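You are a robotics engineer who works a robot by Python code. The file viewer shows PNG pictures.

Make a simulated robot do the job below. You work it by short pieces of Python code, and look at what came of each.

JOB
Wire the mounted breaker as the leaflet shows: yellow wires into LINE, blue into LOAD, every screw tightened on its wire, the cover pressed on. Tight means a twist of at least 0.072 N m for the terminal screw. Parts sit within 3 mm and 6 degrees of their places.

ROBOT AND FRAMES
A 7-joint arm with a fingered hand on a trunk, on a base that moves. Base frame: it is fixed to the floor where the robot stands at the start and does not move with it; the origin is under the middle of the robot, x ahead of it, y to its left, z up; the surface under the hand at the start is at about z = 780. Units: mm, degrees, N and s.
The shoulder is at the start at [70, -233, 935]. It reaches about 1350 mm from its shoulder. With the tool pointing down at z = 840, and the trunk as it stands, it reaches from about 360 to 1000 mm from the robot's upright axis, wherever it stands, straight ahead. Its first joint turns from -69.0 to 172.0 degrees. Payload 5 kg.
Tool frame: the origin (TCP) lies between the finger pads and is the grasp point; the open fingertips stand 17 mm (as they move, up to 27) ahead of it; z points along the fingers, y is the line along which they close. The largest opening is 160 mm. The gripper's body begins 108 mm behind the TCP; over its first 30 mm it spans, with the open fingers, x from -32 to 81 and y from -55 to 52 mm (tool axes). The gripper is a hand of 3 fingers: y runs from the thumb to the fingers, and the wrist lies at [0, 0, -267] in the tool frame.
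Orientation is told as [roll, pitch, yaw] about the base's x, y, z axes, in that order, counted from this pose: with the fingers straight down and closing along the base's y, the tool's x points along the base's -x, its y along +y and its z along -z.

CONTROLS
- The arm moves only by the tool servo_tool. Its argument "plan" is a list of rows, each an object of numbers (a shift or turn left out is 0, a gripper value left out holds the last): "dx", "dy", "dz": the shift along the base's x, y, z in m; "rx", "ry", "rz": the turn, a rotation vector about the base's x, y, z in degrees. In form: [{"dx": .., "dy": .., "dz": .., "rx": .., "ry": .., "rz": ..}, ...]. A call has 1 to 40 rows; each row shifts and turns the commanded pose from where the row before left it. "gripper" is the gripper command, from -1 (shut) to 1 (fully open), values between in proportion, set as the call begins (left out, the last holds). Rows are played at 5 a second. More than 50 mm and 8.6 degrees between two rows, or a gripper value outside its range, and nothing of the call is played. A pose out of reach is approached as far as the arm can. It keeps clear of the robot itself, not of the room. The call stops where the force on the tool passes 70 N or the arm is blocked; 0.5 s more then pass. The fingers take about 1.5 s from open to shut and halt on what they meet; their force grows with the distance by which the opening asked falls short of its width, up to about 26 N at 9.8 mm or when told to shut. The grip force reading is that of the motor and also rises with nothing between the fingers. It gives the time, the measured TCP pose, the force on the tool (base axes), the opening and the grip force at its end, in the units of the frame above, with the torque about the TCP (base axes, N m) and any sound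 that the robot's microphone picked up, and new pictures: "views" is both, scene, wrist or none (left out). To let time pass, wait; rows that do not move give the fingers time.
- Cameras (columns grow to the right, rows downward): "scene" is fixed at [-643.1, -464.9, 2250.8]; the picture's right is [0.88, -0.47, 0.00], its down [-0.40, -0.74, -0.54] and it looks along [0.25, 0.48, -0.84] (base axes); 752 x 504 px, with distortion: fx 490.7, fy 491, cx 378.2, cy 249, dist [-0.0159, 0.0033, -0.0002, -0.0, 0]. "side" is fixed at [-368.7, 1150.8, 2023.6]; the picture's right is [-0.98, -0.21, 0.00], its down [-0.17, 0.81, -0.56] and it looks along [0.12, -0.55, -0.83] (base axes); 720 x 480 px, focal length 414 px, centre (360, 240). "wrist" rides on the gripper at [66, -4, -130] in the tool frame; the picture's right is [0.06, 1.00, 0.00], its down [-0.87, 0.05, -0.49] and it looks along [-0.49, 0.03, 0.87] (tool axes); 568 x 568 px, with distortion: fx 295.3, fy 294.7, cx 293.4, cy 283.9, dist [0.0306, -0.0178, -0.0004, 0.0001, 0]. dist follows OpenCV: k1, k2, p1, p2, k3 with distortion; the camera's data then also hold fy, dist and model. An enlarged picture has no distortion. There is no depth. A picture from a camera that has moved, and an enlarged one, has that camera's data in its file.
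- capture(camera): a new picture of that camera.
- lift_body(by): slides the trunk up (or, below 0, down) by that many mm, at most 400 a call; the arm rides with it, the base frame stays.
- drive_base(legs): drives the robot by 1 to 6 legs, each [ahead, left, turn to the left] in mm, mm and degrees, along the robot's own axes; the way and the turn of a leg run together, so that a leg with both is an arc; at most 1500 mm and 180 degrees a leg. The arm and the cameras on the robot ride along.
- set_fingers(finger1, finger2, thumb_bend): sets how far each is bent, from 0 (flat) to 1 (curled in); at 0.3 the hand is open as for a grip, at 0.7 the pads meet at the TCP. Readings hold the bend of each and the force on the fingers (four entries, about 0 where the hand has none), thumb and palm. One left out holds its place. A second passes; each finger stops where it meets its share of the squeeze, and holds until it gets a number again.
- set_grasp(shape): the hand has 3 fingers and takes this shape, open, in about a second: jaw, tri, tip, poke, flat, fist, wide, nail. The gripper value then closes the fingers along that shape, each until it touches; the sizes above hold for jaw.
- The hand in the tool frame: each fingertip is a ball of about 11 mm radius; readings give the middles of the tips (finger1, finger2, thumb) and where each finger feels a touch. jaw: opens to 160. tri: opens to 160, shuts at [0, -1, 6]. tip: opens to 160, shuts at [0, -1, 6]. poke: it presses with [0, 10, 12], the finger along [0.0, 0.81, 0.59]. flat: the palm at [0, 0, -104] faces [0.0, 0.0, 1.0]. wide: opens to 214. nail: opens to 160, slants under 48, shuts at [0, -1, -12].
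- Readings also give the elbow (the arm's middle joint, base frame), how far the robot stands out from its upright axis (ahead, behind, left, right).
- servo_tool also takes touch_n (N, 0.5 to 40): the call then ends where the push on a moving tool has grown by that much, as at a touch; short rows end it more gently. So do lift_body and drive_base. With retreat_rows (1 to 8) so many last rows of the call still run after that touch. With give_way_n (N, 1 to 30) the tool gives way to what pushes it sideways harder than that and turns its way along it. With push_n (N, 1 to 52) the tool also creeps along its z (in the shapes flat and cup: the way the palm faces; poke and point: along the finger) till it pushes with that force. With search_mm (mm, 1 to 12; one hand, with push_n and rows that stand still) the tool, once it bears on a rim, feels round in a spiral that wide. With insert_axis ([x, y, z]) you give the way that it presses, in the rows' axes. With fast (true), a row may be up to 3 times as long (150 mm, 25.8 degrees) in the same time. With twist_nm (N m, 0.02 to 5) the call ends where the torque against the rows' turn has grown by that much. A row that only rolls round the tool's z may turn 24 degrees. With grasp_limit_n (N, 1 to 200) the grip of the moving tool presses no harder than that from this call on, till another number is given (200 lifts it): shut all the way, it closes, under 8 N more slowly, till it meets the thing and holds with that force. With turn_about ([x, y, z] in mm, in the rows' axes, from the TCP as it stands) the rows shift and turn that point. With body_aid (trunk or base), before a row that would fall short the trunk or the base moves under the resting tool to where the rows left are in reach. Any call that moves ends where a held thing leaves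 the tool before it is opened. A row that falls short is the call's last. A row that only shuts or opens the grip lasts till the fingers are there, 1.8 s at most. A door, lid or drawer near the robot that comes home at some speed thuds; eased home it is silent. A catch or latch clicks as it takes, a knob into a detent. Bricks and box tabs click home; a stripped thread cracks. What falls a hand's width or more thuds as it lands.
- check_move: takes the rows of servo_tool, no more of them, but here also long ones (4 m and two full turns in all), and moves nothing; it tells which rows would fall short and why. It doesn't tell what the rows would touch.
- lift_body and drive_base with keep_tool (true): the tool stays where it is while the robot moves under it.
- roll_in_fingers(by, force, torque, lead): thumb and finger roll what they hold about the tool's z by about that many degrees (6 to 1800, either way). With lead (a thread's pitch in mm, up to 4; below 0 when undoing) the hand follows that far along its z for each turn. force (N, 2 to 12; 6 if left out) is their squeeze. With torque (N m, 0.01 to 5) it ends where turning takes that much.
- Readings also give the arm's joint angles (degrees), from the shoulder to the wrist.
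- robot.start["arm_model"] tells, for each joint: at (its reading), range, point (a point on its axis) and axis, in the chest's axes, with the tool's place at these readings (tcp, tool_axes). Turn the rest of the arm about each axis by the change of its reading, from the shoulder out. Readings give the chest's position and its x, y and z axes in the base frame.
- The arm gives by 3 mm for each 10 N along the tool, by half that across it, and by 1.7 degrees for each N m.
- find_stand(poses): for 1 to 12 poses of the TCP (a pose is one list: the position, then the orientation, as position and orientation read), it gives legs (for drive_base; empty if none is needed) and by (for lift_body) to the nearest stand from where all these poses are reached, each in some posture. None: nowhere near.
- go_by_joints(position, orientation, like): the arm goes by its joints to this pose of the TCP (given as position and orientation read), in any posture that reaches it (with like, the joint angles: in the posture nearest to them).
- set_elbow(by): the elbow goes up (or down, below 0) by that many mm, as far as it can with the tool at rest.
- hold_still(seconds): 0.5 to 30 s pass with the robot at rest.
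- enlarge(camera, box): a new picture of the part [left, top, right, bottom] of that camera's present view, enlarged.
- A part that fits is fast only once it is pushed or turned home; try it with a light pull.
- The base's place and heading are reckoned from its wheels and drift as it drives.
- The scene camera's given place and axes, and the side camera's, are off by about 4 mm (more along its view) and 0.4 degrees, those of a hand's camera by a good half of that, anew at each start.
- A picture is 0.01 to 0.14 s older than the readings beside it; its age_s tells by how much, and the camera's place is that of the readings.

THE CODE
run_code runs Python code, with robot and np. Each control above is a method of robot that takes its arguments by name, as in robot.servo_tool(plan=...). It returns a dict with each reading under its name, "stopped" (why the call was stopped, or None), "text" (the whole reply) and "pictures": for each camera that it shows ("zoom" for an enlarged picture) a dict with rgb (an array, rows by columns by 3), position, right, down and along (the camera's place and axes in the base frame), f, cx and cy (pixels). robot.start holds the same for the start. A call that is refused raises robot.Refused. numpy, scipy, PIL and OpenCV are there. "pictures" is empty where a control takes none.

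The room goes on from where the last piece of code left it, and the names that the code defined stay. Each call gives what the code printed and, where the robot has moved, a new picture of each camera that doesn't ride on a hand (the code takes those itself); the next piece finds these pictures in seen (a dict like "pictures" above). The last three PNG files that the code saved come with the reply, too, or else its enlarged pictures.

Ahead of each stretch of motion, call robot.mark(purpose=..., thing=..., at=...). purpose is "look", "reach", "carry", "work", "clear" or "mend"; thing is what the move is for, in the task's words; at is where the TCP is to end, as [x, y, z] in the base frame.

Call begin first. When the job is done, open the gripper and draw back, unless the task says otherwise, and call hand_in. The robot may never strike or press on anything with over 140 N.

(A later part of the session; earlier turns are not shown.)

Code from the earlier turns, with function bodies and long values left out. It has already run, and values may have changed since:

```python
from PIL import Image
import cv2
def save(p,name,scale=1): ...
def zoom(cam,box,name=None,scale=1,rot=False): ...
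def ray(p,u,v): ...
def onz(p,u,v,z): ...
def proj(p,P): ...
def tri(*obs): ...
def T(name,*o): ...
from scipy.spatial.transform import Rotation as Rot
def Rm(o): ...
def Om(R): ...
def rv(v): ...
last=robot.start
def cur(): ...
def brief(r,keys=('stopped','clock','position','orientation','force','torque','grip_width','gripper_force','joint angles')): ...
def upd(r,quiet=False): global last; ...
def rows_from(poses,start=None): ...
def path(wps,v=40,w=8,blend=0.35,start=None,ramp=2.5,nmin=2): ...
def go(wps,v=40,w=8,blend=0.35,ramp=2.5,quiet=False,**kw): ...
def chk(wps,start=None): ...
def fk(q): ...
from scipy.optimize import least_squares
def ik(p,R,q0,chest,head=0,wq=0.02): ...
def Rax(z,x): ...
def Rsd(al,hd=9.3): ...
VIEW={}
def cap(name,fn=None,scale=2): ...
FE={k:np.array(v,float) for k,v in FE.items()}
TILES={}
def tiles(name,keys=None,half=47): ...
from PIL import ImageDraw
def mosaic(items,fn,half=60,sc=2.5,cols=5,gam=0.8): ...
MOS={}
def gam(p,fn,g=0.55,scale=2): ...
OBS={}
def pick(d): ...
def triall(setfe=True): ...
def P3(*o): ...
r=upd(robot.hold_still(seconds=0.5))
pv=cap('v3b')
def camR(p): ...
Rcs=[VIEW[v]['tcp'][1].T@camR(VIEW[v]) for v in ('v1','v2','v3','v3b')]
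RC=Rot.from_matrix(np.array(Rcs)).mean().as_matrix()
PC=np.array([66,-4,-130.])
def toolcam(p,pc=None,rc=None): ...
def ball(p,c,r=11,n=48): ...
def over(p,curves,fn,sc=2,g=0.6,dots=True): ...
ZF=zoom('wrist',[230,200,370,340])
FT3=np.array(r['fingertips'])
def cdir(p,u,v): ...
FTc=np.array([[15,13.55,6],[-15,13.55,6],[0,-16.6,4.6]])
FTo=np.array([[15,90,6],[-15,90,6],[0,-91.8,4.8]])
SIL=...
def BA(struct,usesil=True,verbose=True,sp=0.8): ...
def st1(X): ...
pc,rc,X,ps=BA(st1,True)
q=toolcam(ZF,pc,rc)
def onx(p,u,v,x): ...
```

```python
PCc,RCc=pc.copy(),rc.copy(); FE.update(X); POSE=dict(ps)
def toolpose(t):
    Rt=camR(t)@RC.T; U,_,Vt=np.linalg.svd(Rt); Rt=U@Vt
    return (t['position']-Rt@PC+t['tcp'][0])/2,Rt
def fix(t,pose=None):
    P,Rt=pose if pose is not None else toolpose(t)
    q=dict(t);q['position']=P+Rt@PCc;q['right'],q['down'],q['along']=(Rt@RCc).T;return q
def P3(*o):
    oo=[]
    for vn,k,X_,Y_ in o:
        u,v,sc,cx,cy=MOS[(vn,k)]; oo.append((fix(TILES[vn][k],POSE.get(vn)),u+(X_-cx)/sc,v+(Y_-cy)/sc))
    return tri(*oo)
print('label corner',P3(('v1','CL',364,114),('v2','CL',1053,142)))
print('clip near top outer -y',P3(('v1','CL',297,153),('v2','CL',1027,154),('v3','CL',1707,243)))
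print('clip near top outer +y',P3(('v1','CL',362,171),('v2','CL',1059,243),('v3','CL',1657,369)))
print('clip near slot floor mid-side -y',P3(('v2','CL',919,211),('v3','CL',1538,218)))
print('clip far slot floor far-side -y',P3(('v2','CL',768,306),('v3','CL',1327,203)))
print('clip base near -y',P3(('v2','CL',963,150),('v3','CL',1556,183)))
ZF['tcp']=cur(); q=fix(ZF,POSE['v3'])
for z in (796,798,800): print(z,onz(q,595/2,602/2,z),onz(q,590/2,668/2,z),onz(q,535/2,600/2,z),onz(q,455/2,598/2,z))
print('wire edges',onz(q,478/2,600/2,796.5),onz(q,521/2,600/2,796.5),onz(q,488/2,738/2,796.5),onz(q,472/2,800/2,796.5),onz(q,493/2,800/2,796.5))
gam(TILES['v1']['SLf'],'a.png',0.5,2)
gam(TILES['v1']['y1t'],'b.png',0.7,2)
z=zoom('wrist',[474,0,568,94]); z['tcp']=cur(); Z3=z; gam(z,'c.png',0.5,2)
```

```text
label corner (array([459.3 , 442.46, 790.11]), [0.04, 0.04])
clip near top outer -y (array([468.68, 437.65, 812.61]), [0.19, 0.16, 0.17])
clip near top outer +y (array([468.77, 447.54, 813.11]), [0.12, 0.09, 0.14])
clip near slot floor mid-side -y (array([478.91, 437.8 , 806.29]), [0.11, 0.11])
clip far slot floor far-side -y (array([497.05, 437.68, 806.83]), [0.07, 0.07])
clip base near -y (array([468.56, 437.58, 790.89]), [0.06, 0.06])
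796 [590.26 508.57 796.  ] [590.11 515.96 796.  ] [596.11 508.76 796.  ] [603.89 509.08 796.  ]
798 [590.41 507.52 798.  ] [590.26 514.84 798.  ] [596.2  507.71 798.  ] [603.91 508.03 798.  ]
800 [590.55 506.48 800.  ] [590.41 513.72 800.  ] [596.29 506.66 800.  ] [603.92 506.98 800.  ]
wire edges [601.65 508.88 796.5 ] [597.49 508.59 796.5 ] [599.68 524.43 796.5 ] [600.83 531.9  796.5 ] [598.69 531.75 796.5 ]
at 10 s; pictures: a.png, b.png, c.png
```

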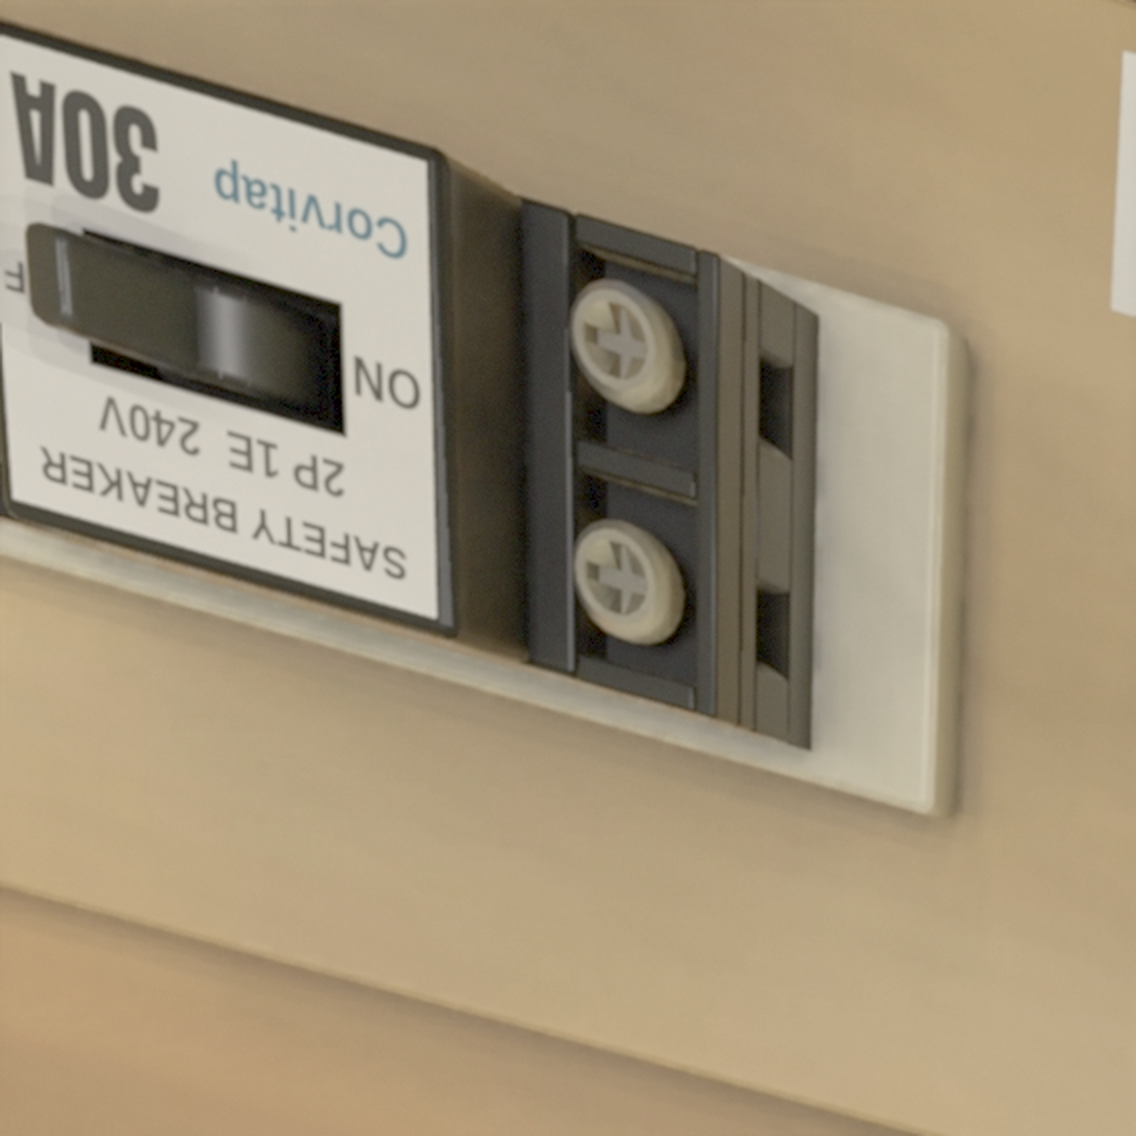

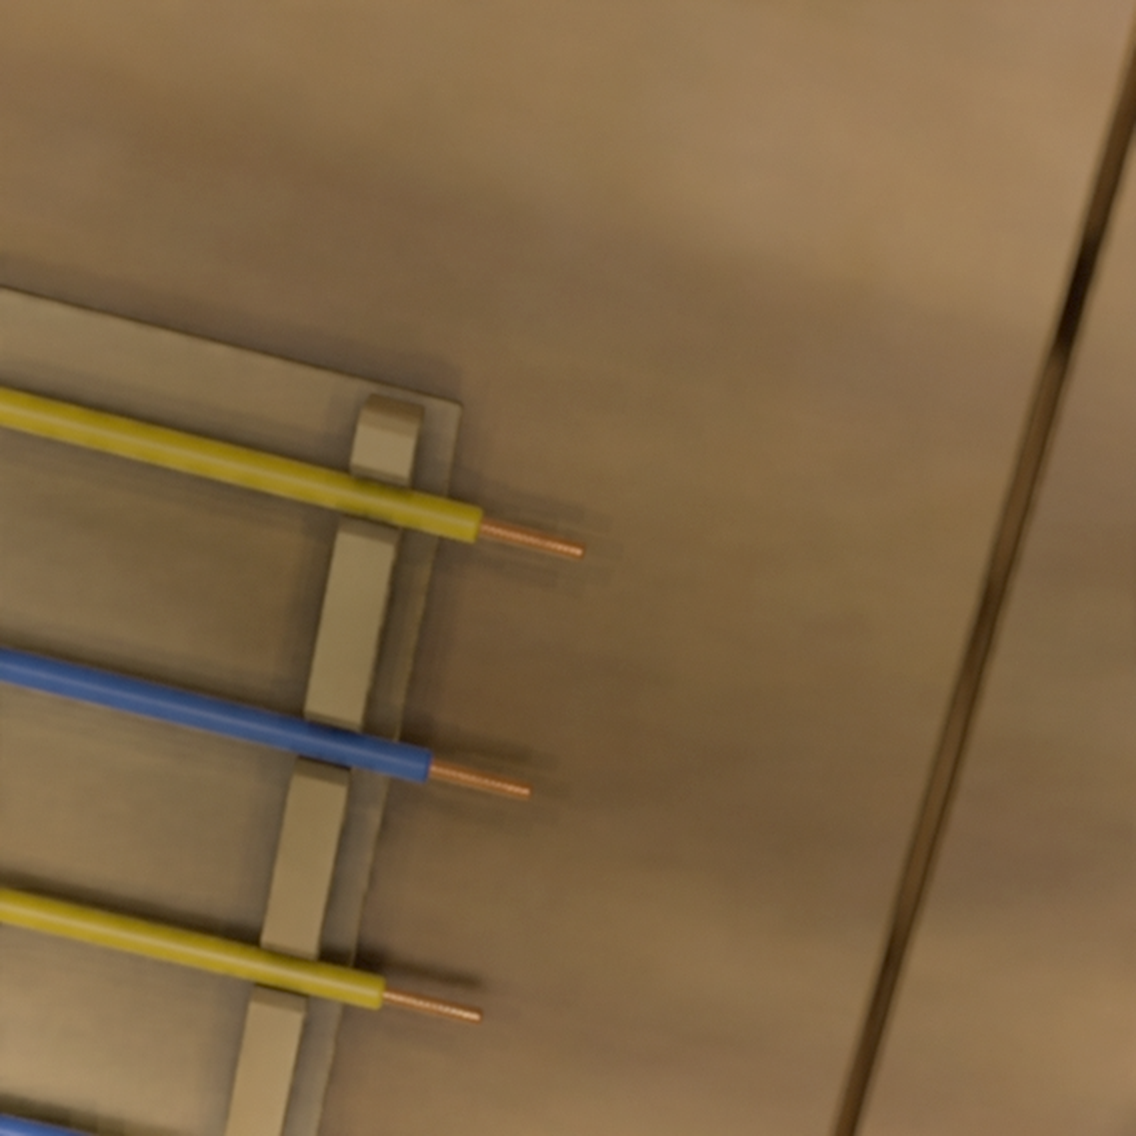

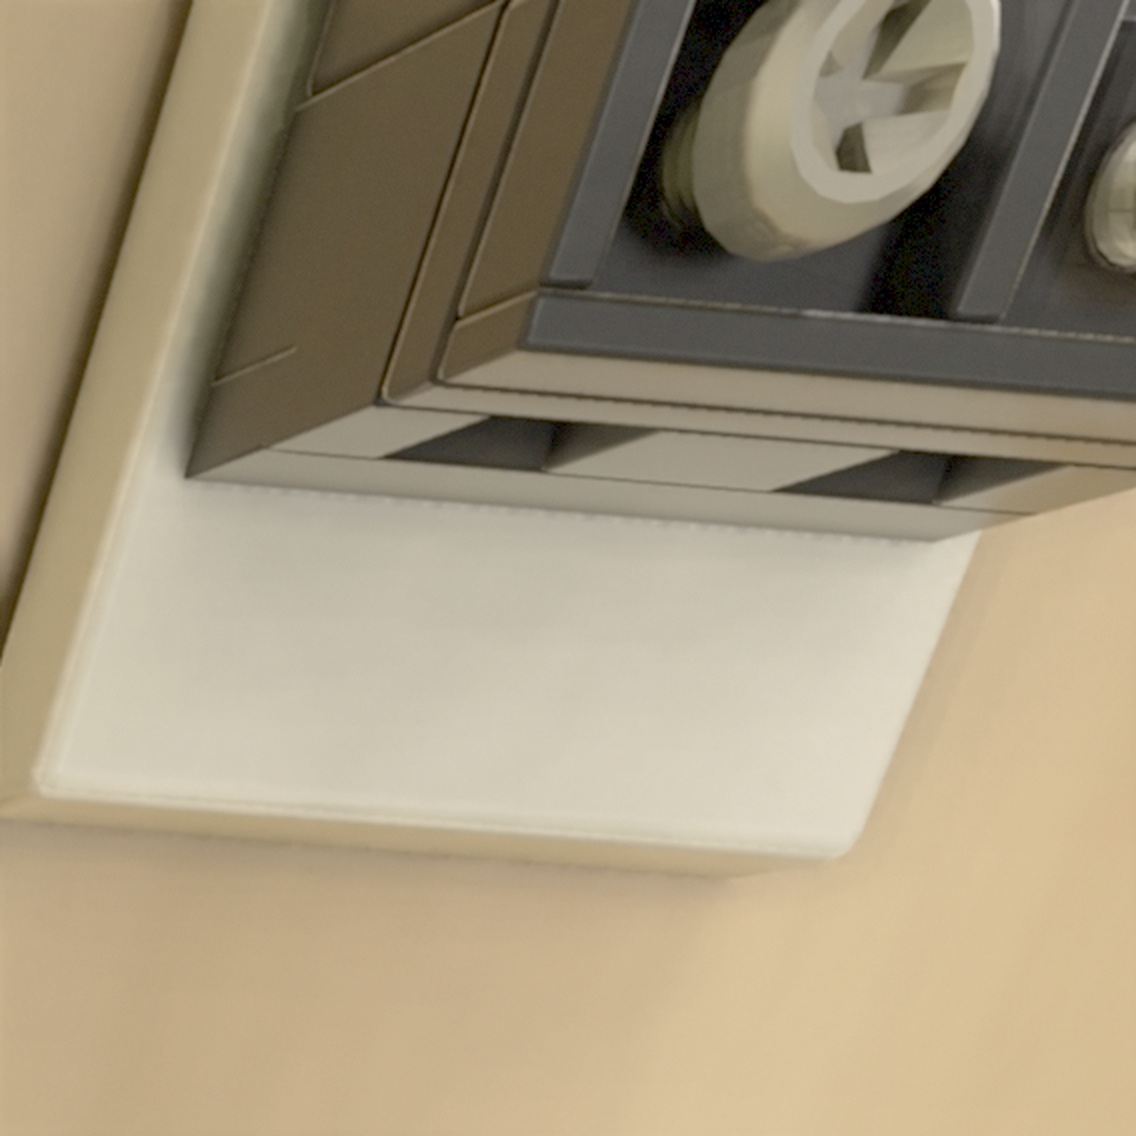

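```python
A=fix(TILES['v1']['SLf'],POSE['v1']);B=fix(Z3,POSE['v3'])
T('far hole bottom far',(A,789,683),(B,383,457))
T('far hole top far',(A,755,662),(B,490,415))
T('far hole bottom near',(A,790,590),(B,548,470))
T('far hole top near',(A,758,586),(B,652,430))
T('near hole bottom far',(A,793,459),(B,773,491))
T('near hole top far',(A,760,432),(B,893,451))
T('near hole bottom near',(A,795,368),(B,938,502))
T('body bottom far corner',(A,811,748),(B,187,476))
T('body bottom near corner',(A,818,316),(B,935,542))
T('body top far corner',(A,715,714),(B,520,350))
T('plate far corner',(A,932,810),(B,38,785))
T('plate near corner',(A,945,320),(B,848,850))
T('screw top',(A,615,572),(B,895,85))
A2=fix(TILES['v1']['y1t'],POSE['v1'])
T('rail top',(A2,361,416),(q,595,602)); T('rail top',(A2,418,429),(q,590,668))
T('ins end',(A2,479,525),(q,488,738))
```

```text
far hole bottom far [498.68 358.06 805.5 ] [0.22, 0.22]
far hole top far [498.04 357.5  811.86] [0.04, 0.04]
far hole bottom near [491.03 357.92 805.3 ] [0.2, 0.2]
far hole top near [491.84 358.02 813.3 ] [0.16, 0.16]
near hole bottom far [480.45 357.84 804.98] [0.18, 0.18]
near hole top far [479.6  357.25 810.95] [0.04, 0.04]
near hole bottom near [473.3  357.93 805.5 ] [0.3, 0.3]
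body bottom far corner [503.48 357.71 798.31] [0.13, 0.13]
body bottom near corner [468.2  357.71 798.96] [0.08, 0.08]
body top far corner [503.42 357.75 821.93] [0.01, 0.01]
plate far corner [505.74 369.5  797.54] [0.27, 0.27]
plate near corner [465.33 369.05 797.19] [0.1, 0.1]
screw top [494.61 349.97 825.61] [0.01, 0.01]
rail top [590.51 507.78 797.51] [0.1, 0.1]
rail top [590.31 514.72 798.1 ] [0.01, 0.01]
ins end [599.66 524.14 796.82] [0.09, 0.09]
at 10 s; pictures: none, as the robot has not moved
```

```python
EST=None
def raw(): return np.array(last['position'],float),Rm(last['orientation'])
def cur(): return EST if EST is not None else raw()
def upd(r,quiet=False):
    global last,EST
    last=r; EST=None
    p=robot.capture(camera='wrist')['pictures']['wrist']; p['tcp']=raw(); EST=toolpose(p)
    if not quiet: brief(r); print('   est',EST[0],Om(EST[1]),'cam-tcp',2*(EST[0]-raw()[0]))
    return r
def cap(name,fn=None,scale=2):
    p=robot.capture(camera='wrist')['pictures']['wrist']; p['tcp']=raw(); VIEW[name]=p
    if fn: save(p,fn,scale)
    return p
def wz(P,half=47):
    p=cap('_'); u,v=proj(fix(p),P); u=np.clip(u,half,568-half);v=np.clip(v,half,568-half)
    t=zoom('wrist',[u-half,v-half,u+half,v+half]); t['tcp']=raw(); return t
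def tiles(name,keys=None,half=47):
    p=fix(cap(name)); out={}; got=[]
    for k in (keys or FE):
        P=FE[k]
        if (P-p['position'])@p['along']<20: continue
        u,v=proj(p,P)
        if not(2<u<566 and 2<v<566): continue
        t=None
        for z in got:
            a,b=proj(fix(z),P)
            if 110<a<458 and 110<b<458: t=z;break
        if t is None: t=wz(P,half); got.append(t)
        out[k]=t
    TILES[name]=out; return out
def mosaic(items,fn,half=60,sc=2.5,cols=5,gam=0.7):
    n=len(items);W=int(2*half*sc);im=Image.new('RGB',(W*min(cols,n),W*((n+cols-1)//cols)));info={}
    for i,(vn,k) in enumerate(items):
        t=TILES[vn][k];u,v=proj(fix(t,POSE.get(vn)),FE[k]);info[(vn,k)]=(u,v,sc,W*(i%cols)+W/2,W*(i//cols)+W/2)
        M=np.array([[sc,0,W/2-sc*u],[0,sc,W/2-sc*v]])
        c=cv2.warpAffine(np.asarray(t['rgb']).astype(np.uint8),M,(W,W),flags=cv2.INTER_CUBIC)
        c=(255*(c/255.)**gam).astype(np.uint8);c=Image.fromarray(c);d=ImageDraw.Draw(c)
        for s in(-1,1):
            d.line([W/2+s*4,W/2,W/2+s*12,W/2],fill=(255,0,255));d.line([W/2,W/2+s*4,W/2,W/2+s*12],fill=(255,0,255))
        d.text((4,4),f'{vn} {k}',fill=(0,255,0));d.rectangle([0,0,W-1,W-1],outline=(255,255,255))
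        im.paste(c,(W*(i%cols),W*(i//cols)))
    im.save(fn);MOS.update(info)
EST=POSE['v3']; print(EST[0],Om(EST[1]))
robot.mark(purpose='reach',thing='yellow wire',at=[599,481,805])
r=go([([599.0,480.5,835],[0,0,90.33]),([599.0,480.5,804.5],[0,0,90.33])],v=14); print(r['fingertips'])
tiles('v4',['y1t','y1e','b1e','y2e','b2e','F2','b1t'])
z=wz([600,480,796.5],70); over(z,[ball(toolcam(z,PCc,RCc),c) for c in r['fingertips']],'a.png')
mosaic([('v4',k) for k in TILES['v4']],'b.png',half=75,sc=2)
zoom('side',[95,200,165,255],'c.png',1.6);
```

```text
[600.64 469.73 868.89] [ 0.01 -0.09 90.37]
stopped=None | clock=11.9 | position=[600.9, 481.4, 805.5] | orientation=[0.1, -0.1, 90.4] | force=[-1.6, 0.2, 0.9] | torque=[0.0, 0.01, 0.03] | grip_width=9.5 | gripper_force=0.0 | joint angles=[138.2, 4.9, -125.8, 104.2, -48.5, 39.3, 18.6]
   est [600.2  481.18 805.2 ] [ 0.08 -0.26 90.43] cam-tcp [-1.39 -0.44 -0.59]
[[15.0, 15.3, 5.9], [-14.9, 15.0, 6.4], [0.1, -16.6, 4.1]]
at 12 s; pictures: scene, side, a.png, b.png, c.png
```

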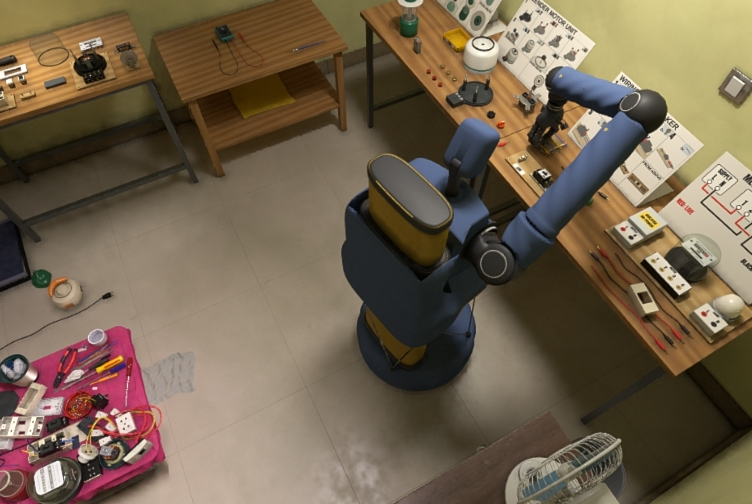

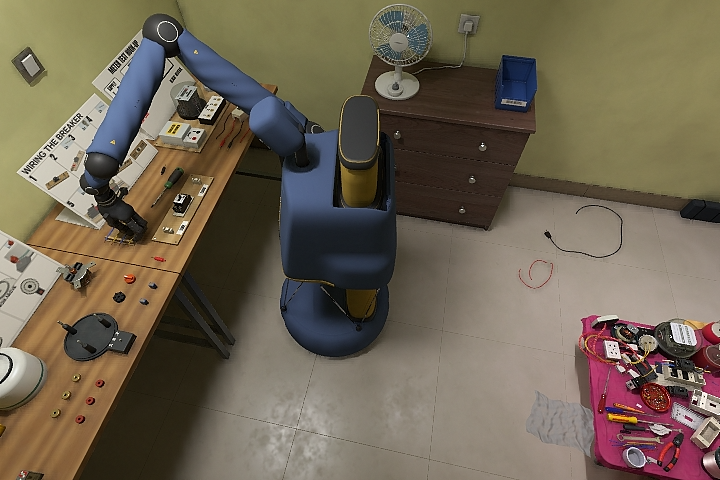

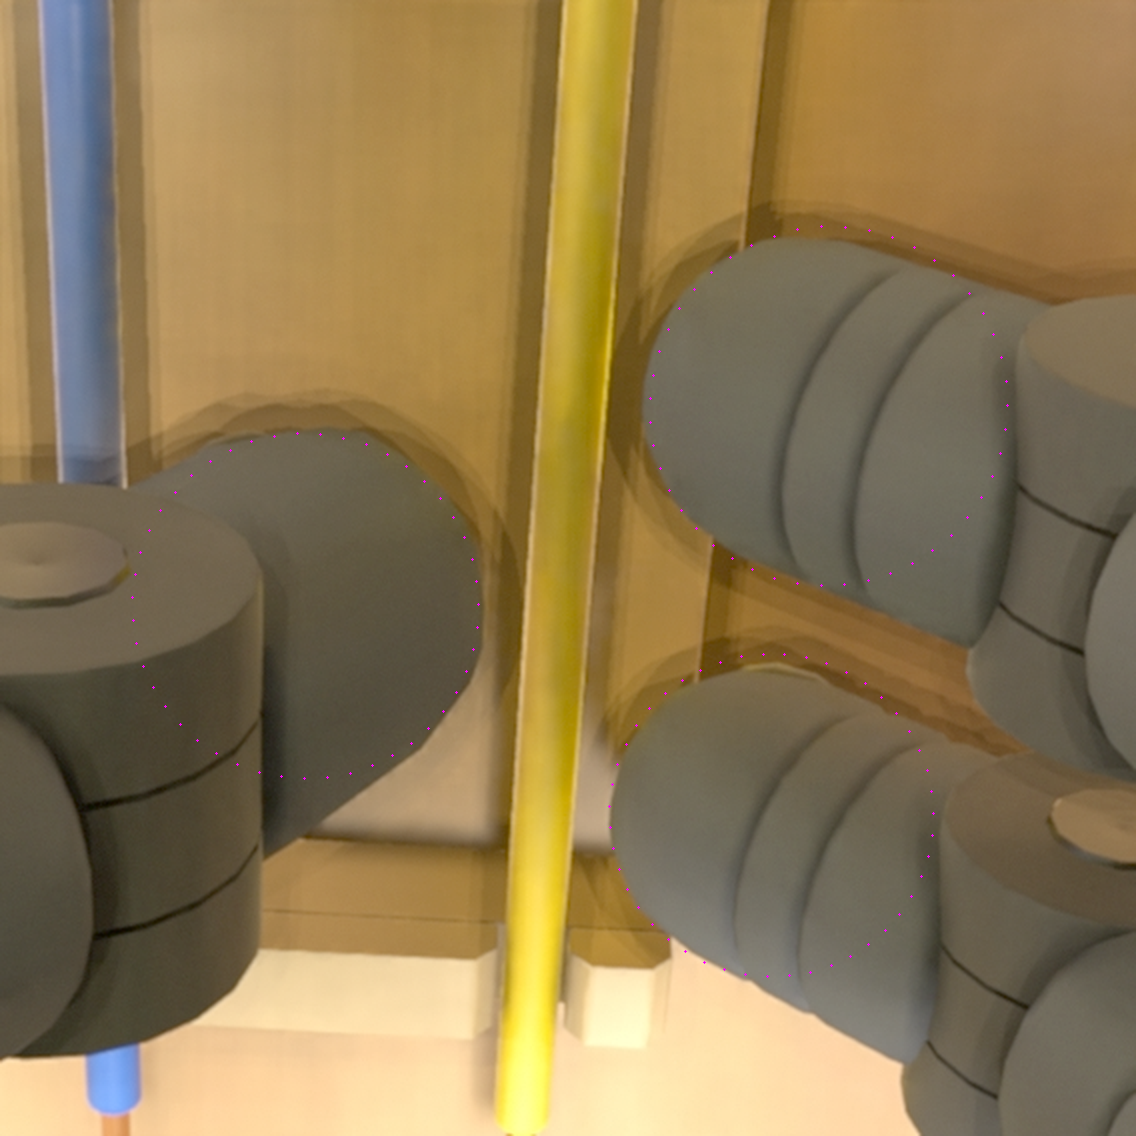

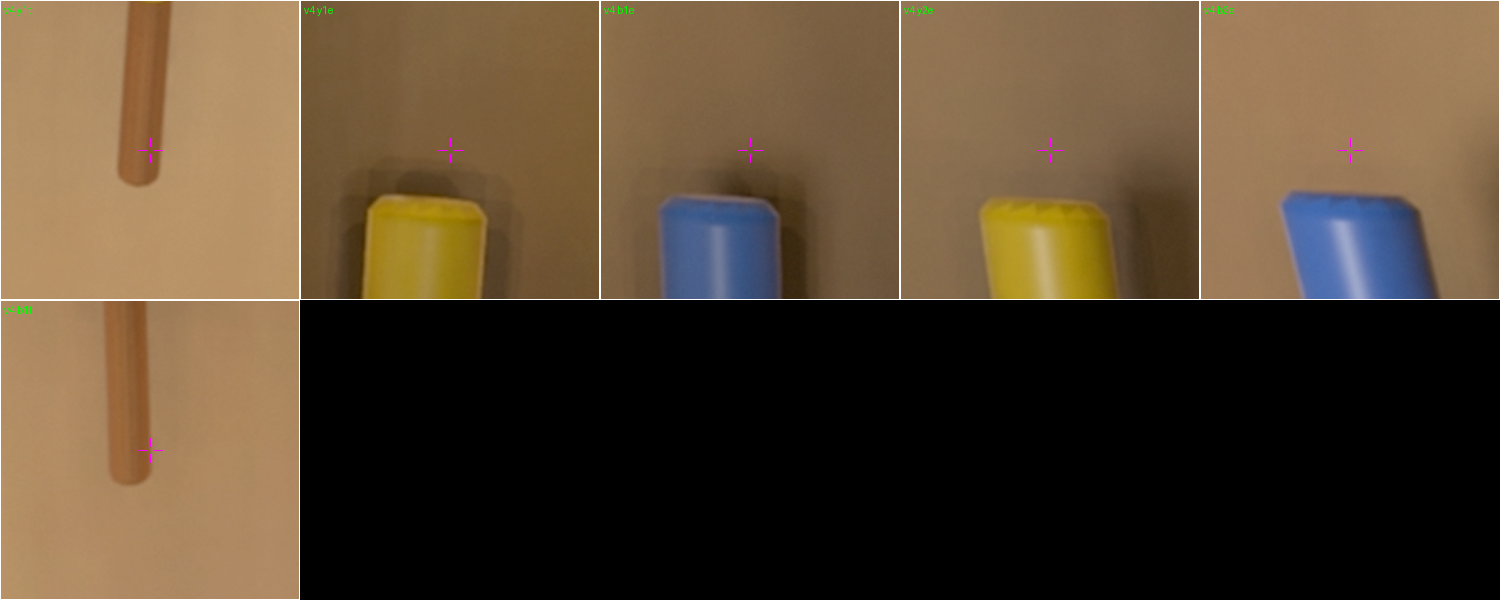

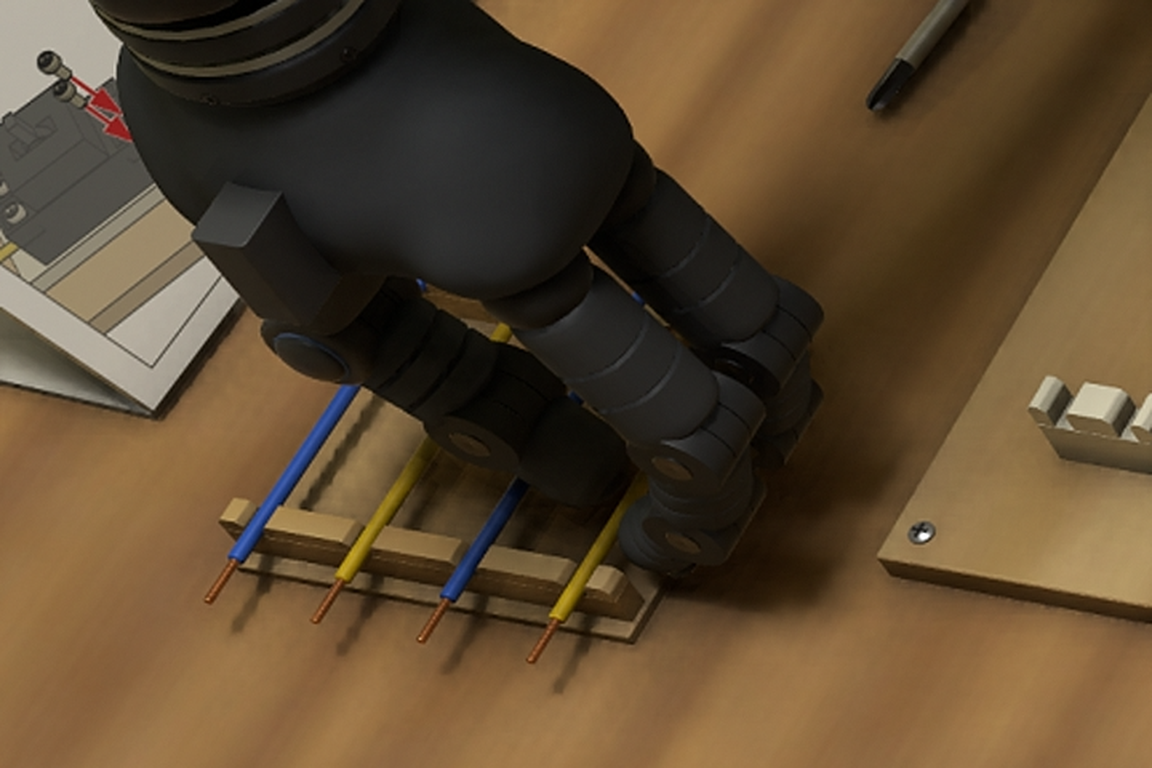

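```python
pick({('v4','y1t'):(138,177),('v4','y1e'):(427,199),('v4','b1e'):(719,198),('v4','y2e'):(1044,201),('v4','b2e'):(1349,196),('v4','b1t'):(130,478)})
def locate(vn,keys=None,sp=1.2,sr=0.12,setest=True):
    ks=[k for v,k in OBS if v==vn and (keys is None or k in keys)]
    P0,R0_=toolpose(TILES[vn][ks[0]]); ds={k:cdir(TILES[vn][k],*OBS[(vn,k)]) for k in ks}
    def f(x):
        Rt=rv(x[3:])@R0_;o=P0+x[:3]+Rt@PCc;res=[x[:3]/sp,x[3:]/sr]
        for k,d in ds.items():
            c=(Rt@RCc).T@(FE[k]-o);res.append((c[:2]/c[2]-d[:2]/d[2])*c[2]/0.2)
        return np.concatenate(res)
    s=least_squares(f,np.zeros(6),loss='soft_l1',f_scale=2);POSE[vn]=(P0+s.x[:3],rv(s.x[3:])@R0_)
    print(vn,'located',POSE[vn][0],Om(POSE[vn][1]),'corr',s.x,'rms',round(float(np.sqrt(np.mean(s.fun[6:]**2))*0.2),2))
    global EST
    if setest: EST=POSE[vn]
    return POSE[vn]
locate('v4')
robot.mark(purpose='reach',thing='yellow wire',at=[599,480,805])
keep=EST
r=upd(robot.servo_tool(plan=[{}],gripper=-1,grasp_limit_n=8)); print(r['text'])
z=wz([600,480,796.5],70); over(z,[ball(toolcam(z,PCc,RCc),c) for c in r['fingertips']],'a.png')
```

```text
v4 located [599.51 479.6  805.03] [ 0.03 -0.15 90.47] corr [-0.7  -1.58 -0.18 -0.11 -0.06  0.04] rms 0.2
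stopped=None | clock=12.9 | position=[600.9, 481.3, 805.3] | orientation=[0.1, -0.1, 90.4] | force=[-1.5, 0.8, -0.6] | torque=[0.0, 0.01, -0.03] | grip_width=1.5 | gripper_force=7.9 | joint angles=[138.2, 4.9, -125.8, 104.2, -48.5, 39.3, 18.6]
   est [600.22 481.08 804.96] [ 0.12 -0.26 90.43] cam-tcp [-1.37 -0.44 -0.69]
clock: 12.9
position: [600.9, 481.3, 805.3]
orientation: [0.1, -0.1, 90.4]
force: [-1.5, 0.8, -0.6]
mean force: [-0.41, 0.21, 0.33]
torque: [0.0, 0.01, -0.03]
grip_width: 1.5
gripper_force: 7.9
shape: jaw
bend: [0.7, 0.7, 0.7]
finger forces: [3.2, 3.2, 0.0, 0.0, 5.5, 0.0]
fingertips: [[15.1, 11.6, 5.8], [-14.6, 10.8, 5.8], [0.3, -11.2, 3.9]]
touch: [[14.4, 1.1, 6.2], [-14.8, 2.9, 7.6], [0.5, -1.5, 7.4]]
joint angles: [138.2, 4.9, -125.8, 104.2, -48.5, 39.3, 18.6]
elbow: [445.4, 90.8, 1341.5]
joints allow a turn about the tool's z of: [160.0, -200.0]
trunk travel left (down, up): [-325.0, 615.0]
robot x, y, heading: [-57.4, 255.6, 10.4]
stands out: [754.0, 280.0, 280.0, 341.0]
chest position: [-48.7, 254.6, 935.9]
chest axes: [[0.9836, 0.1805, -0.0042], [-0.1805, 0.9836, 0.0015], [0.0044, -0.0008, 1.0]]
at 13 s; pictures: scene, side, a.png
```

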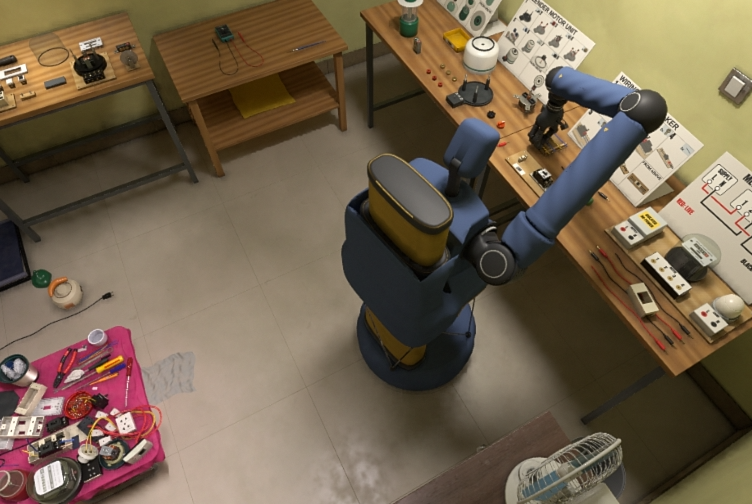

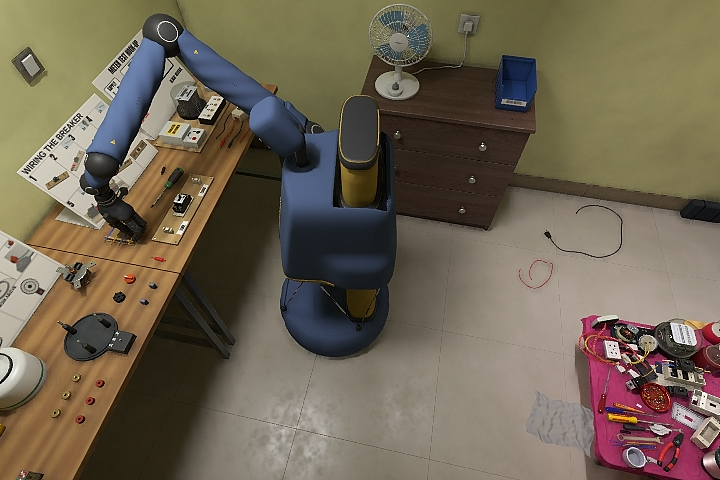

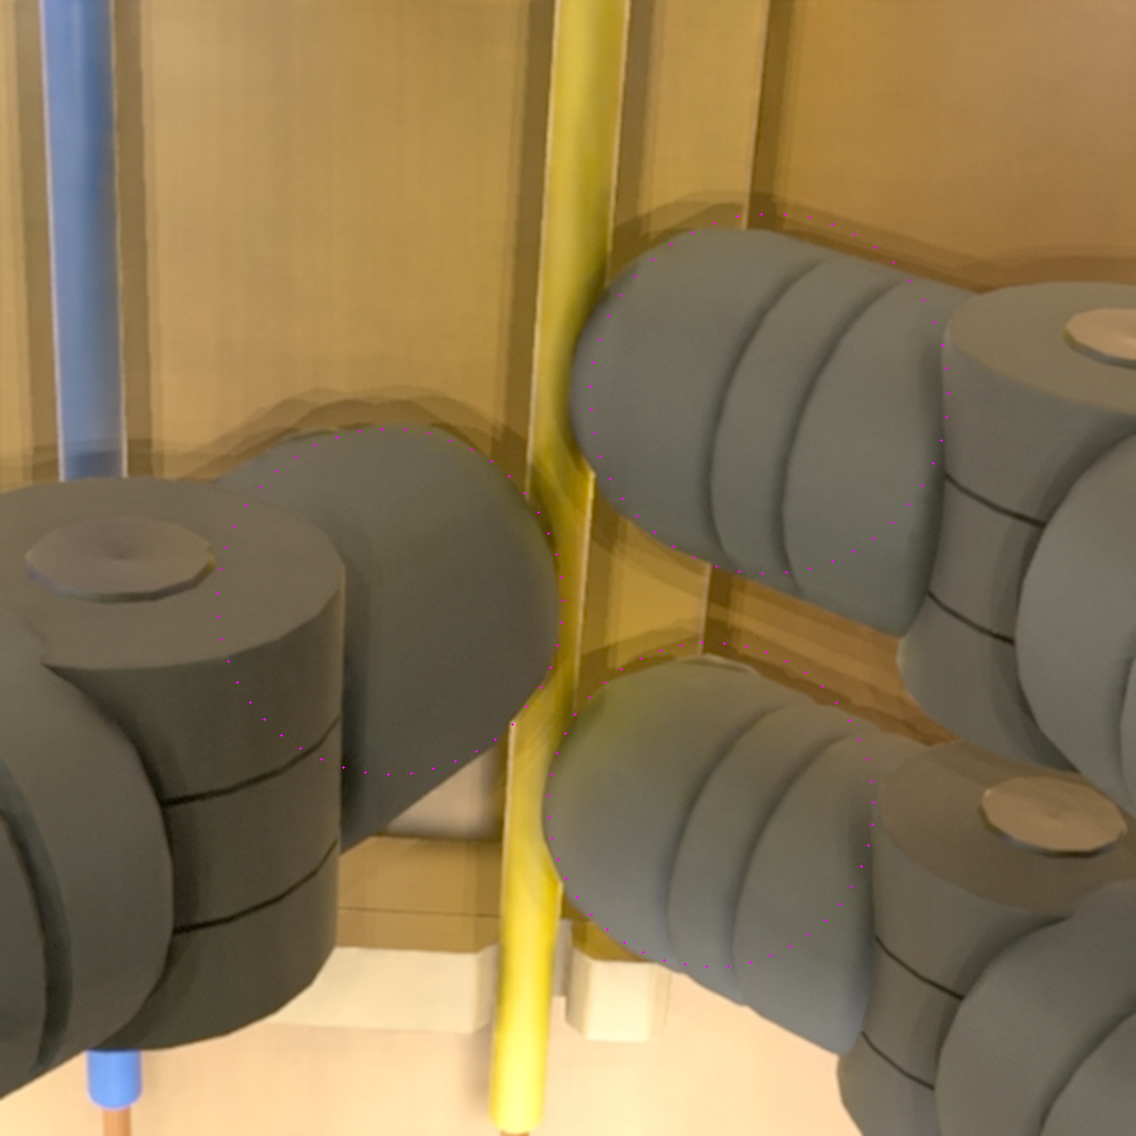

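```python
EST=keep
WT=np.array([-57.3,-0.6,8.4]); WD=np.array([1.,0,0])
YAWB=0.36
def wpose(tip,side,pitch,lean=0,dyaw=0):
    """side +1 LINE (tail toward +y), -1 LOAD; pitch raises the tail; lean>0 leans the hand toward the robot"""
    x=rv([0,0,YAWB+dyaw])@np.array([0,side*np.cos(np.radians(pitch)),np.sin(np.radians(pitch))])
    R=Rax(np.cross(x,np.cross([0,0,-1],x)),x); R=rv(-x*side*lean)@R
    a=np.cross(WD,[1,0,0]); R=R@rv(np.degrees(a))
    return np.array(tip,float)-R@WT,R
ch=np.array(last['chest position']);q0=np.array(last['joint angles'])
for side,tip in((1,[485,346,808]),(-1,[485,292,808])):
    for lean in(-25,0,25):
        P,R=wpose(tip,side,5,lean); qq=q0.copy(); qq[6]=-150 if side>0 else 20
        q_,e,el=ik(P,R,qq,ch,10.4); print(side,lean,P,Om(R),R[:,2],q_.round(0),round(e,1))
P,R=wpose([494.9,365,815],1,10)
way=[([599.5,479.6,835],[0,0,90.4]),([560,465,858],[0,0,160]),([510,432,852],rv([5,0,0])@Rm([0,0,240])),(P,R)]
chk(way);
```

```text
1 -25 [488.74 402.47 820.33] [-25.     5.   -89.64] [-0.42  0.08 -0.9 ] [ 134.   19. -123.  112.  -43.   56. -159.] 0.0
1 0 [485.25 402.35 821.36] [  0.     5.   -89.64] [-0.    0.09 -1.  ] [ 139.   19. -116.  124.  -51.   32. -152.] 0.0
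1 25 [481.64 402.38 820.83] [ 25.     5.   -89.64] [ 0.42  0.08 -0.9 ] [ 144.   12. -112.  135.  -59.    9. -138.] 0.0
-1 -25 [488.36 235.62 820.83] [25.    5.   90.36] [-0.42 -0.08 -0.9 ] [ 138.   27. -126.  119.  -64.   57.    5.] 0.0
-1 0 [484.75 235.65 821.36] [ 0.    5.   90.36] [ 0.   -0.09 -1.  ] [ 143.   29. -120.  132.  -63.   35.   17.] 0.0
-1 25 [481.26 235.53 820.33] [-25.     5.    90.36] [ 0.42 -0.08 -0.9 ] [ 167.    7. -141.  144.  -35.   13.   31.] 6.9
every row is in reach
fingertips at the last pose, as now bent (base frame): [[507.0, 437.0, 829.0], [507.0, 407.0, 824.0], [485.0, 422.0, 828.0]]
at 13 s; pictures: scene, side
```

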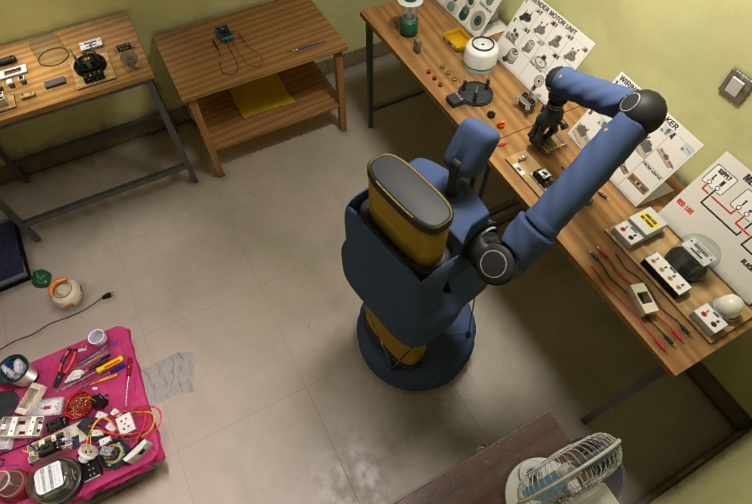

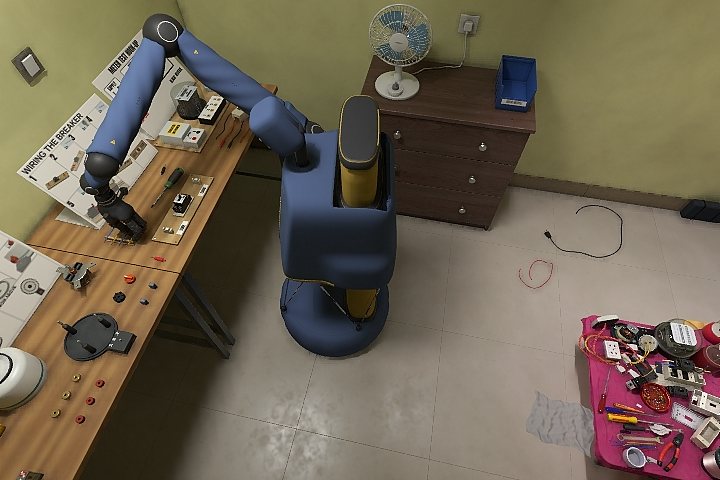

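```python
EST=keep
P,R=wpose([476.8,365,815],1,10)
robot.mark(purpose='carry',thing='yellow wire',at=[round(float(v)) for v in P])
way=[([599.5,479.6,838],[0,0,90.4]),([555,465,858],[0,0,160]),([495,432,852],rv([5,0,0])@Rm([0,0,240])),(P,R)]
r=go(way,v=16,w=8.3); print(r['fingertips'],r.get('touch'),r['finger forces']); CMD=(P,R); print(P,Om(R))
FE['Hn']=np.array([476.8,357.8,808.8]);FE['Hf']=np.array([494.9,357.8,808.8])
FE['SLf']=np.array([494.8,349.8,825.3]);FE['SLn']=np.array([476.8,349.7,825.3])
FE['PLf']=np.array([505.7,369.5,797.5]);FE['PLn']=np.array([465.3,369.1,797.3])
FE['CLn']=np.array([476.3,442.6,808.6]);FE['CLf']=np.array([494.4,442.7,808.6])
tiles('v5'); print(list(TILES['v5'])); save(VIEW['v5'],'a.png',2)
z=wz(FE['Hn']+[6,0,4]); Z5=z; gam(z,'b.png',0.5,2)
zoom('side',[145,185,225,240],'c.png',1.6);
```

```text
stopped=None | clock=18.5 | position=[478.8, 422.1, 832.1] | orientation=[-0.5, 10.4, -89.6] | force=[-0.3, 0.1, 0.8] | torque=[-0.02, 0.01, 0.02] | grip_width=0.8 | gripper_force=8.4 | joint angles=[147.7, 16.0, -125.0, 125.3, -34.5, 31.8, -147.3]
   est [477.74 421.7  832.14] [ -0.49  10.29 -89.73] cam-tcp [-2.12 -0.79  0.07]
[[14.6, 9.5, 5.8], [-15.0, 9.7, 5.9], [0.3, -11.2, 3.9]] [[14.9, 2.6, 8.2], [-14.6, 1.5, 8.7], [-0.9, -2.3, 6.5]] [3.2, 3.2, 0.0, 0.1, 6.1, 0.1]
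[477.05 419.97 833.22] [  0.    10.   -89.64]
['F1', 'F2', 'F3', 'F4', 'SLf', 'SLn', 'SDf', 'SDn', 'LAf', 'LBf', 'LAn', 'LBn', 'CL', 'CD', 'y1t', 'y1e', 'b1e', 'sdt', 'sdn', 'Hn', 'Hf', 'PLf', 'PLn', 'CLn', 'CLf']
at 19 s; pictures: scene, side, a.png, b.png, c.png
```

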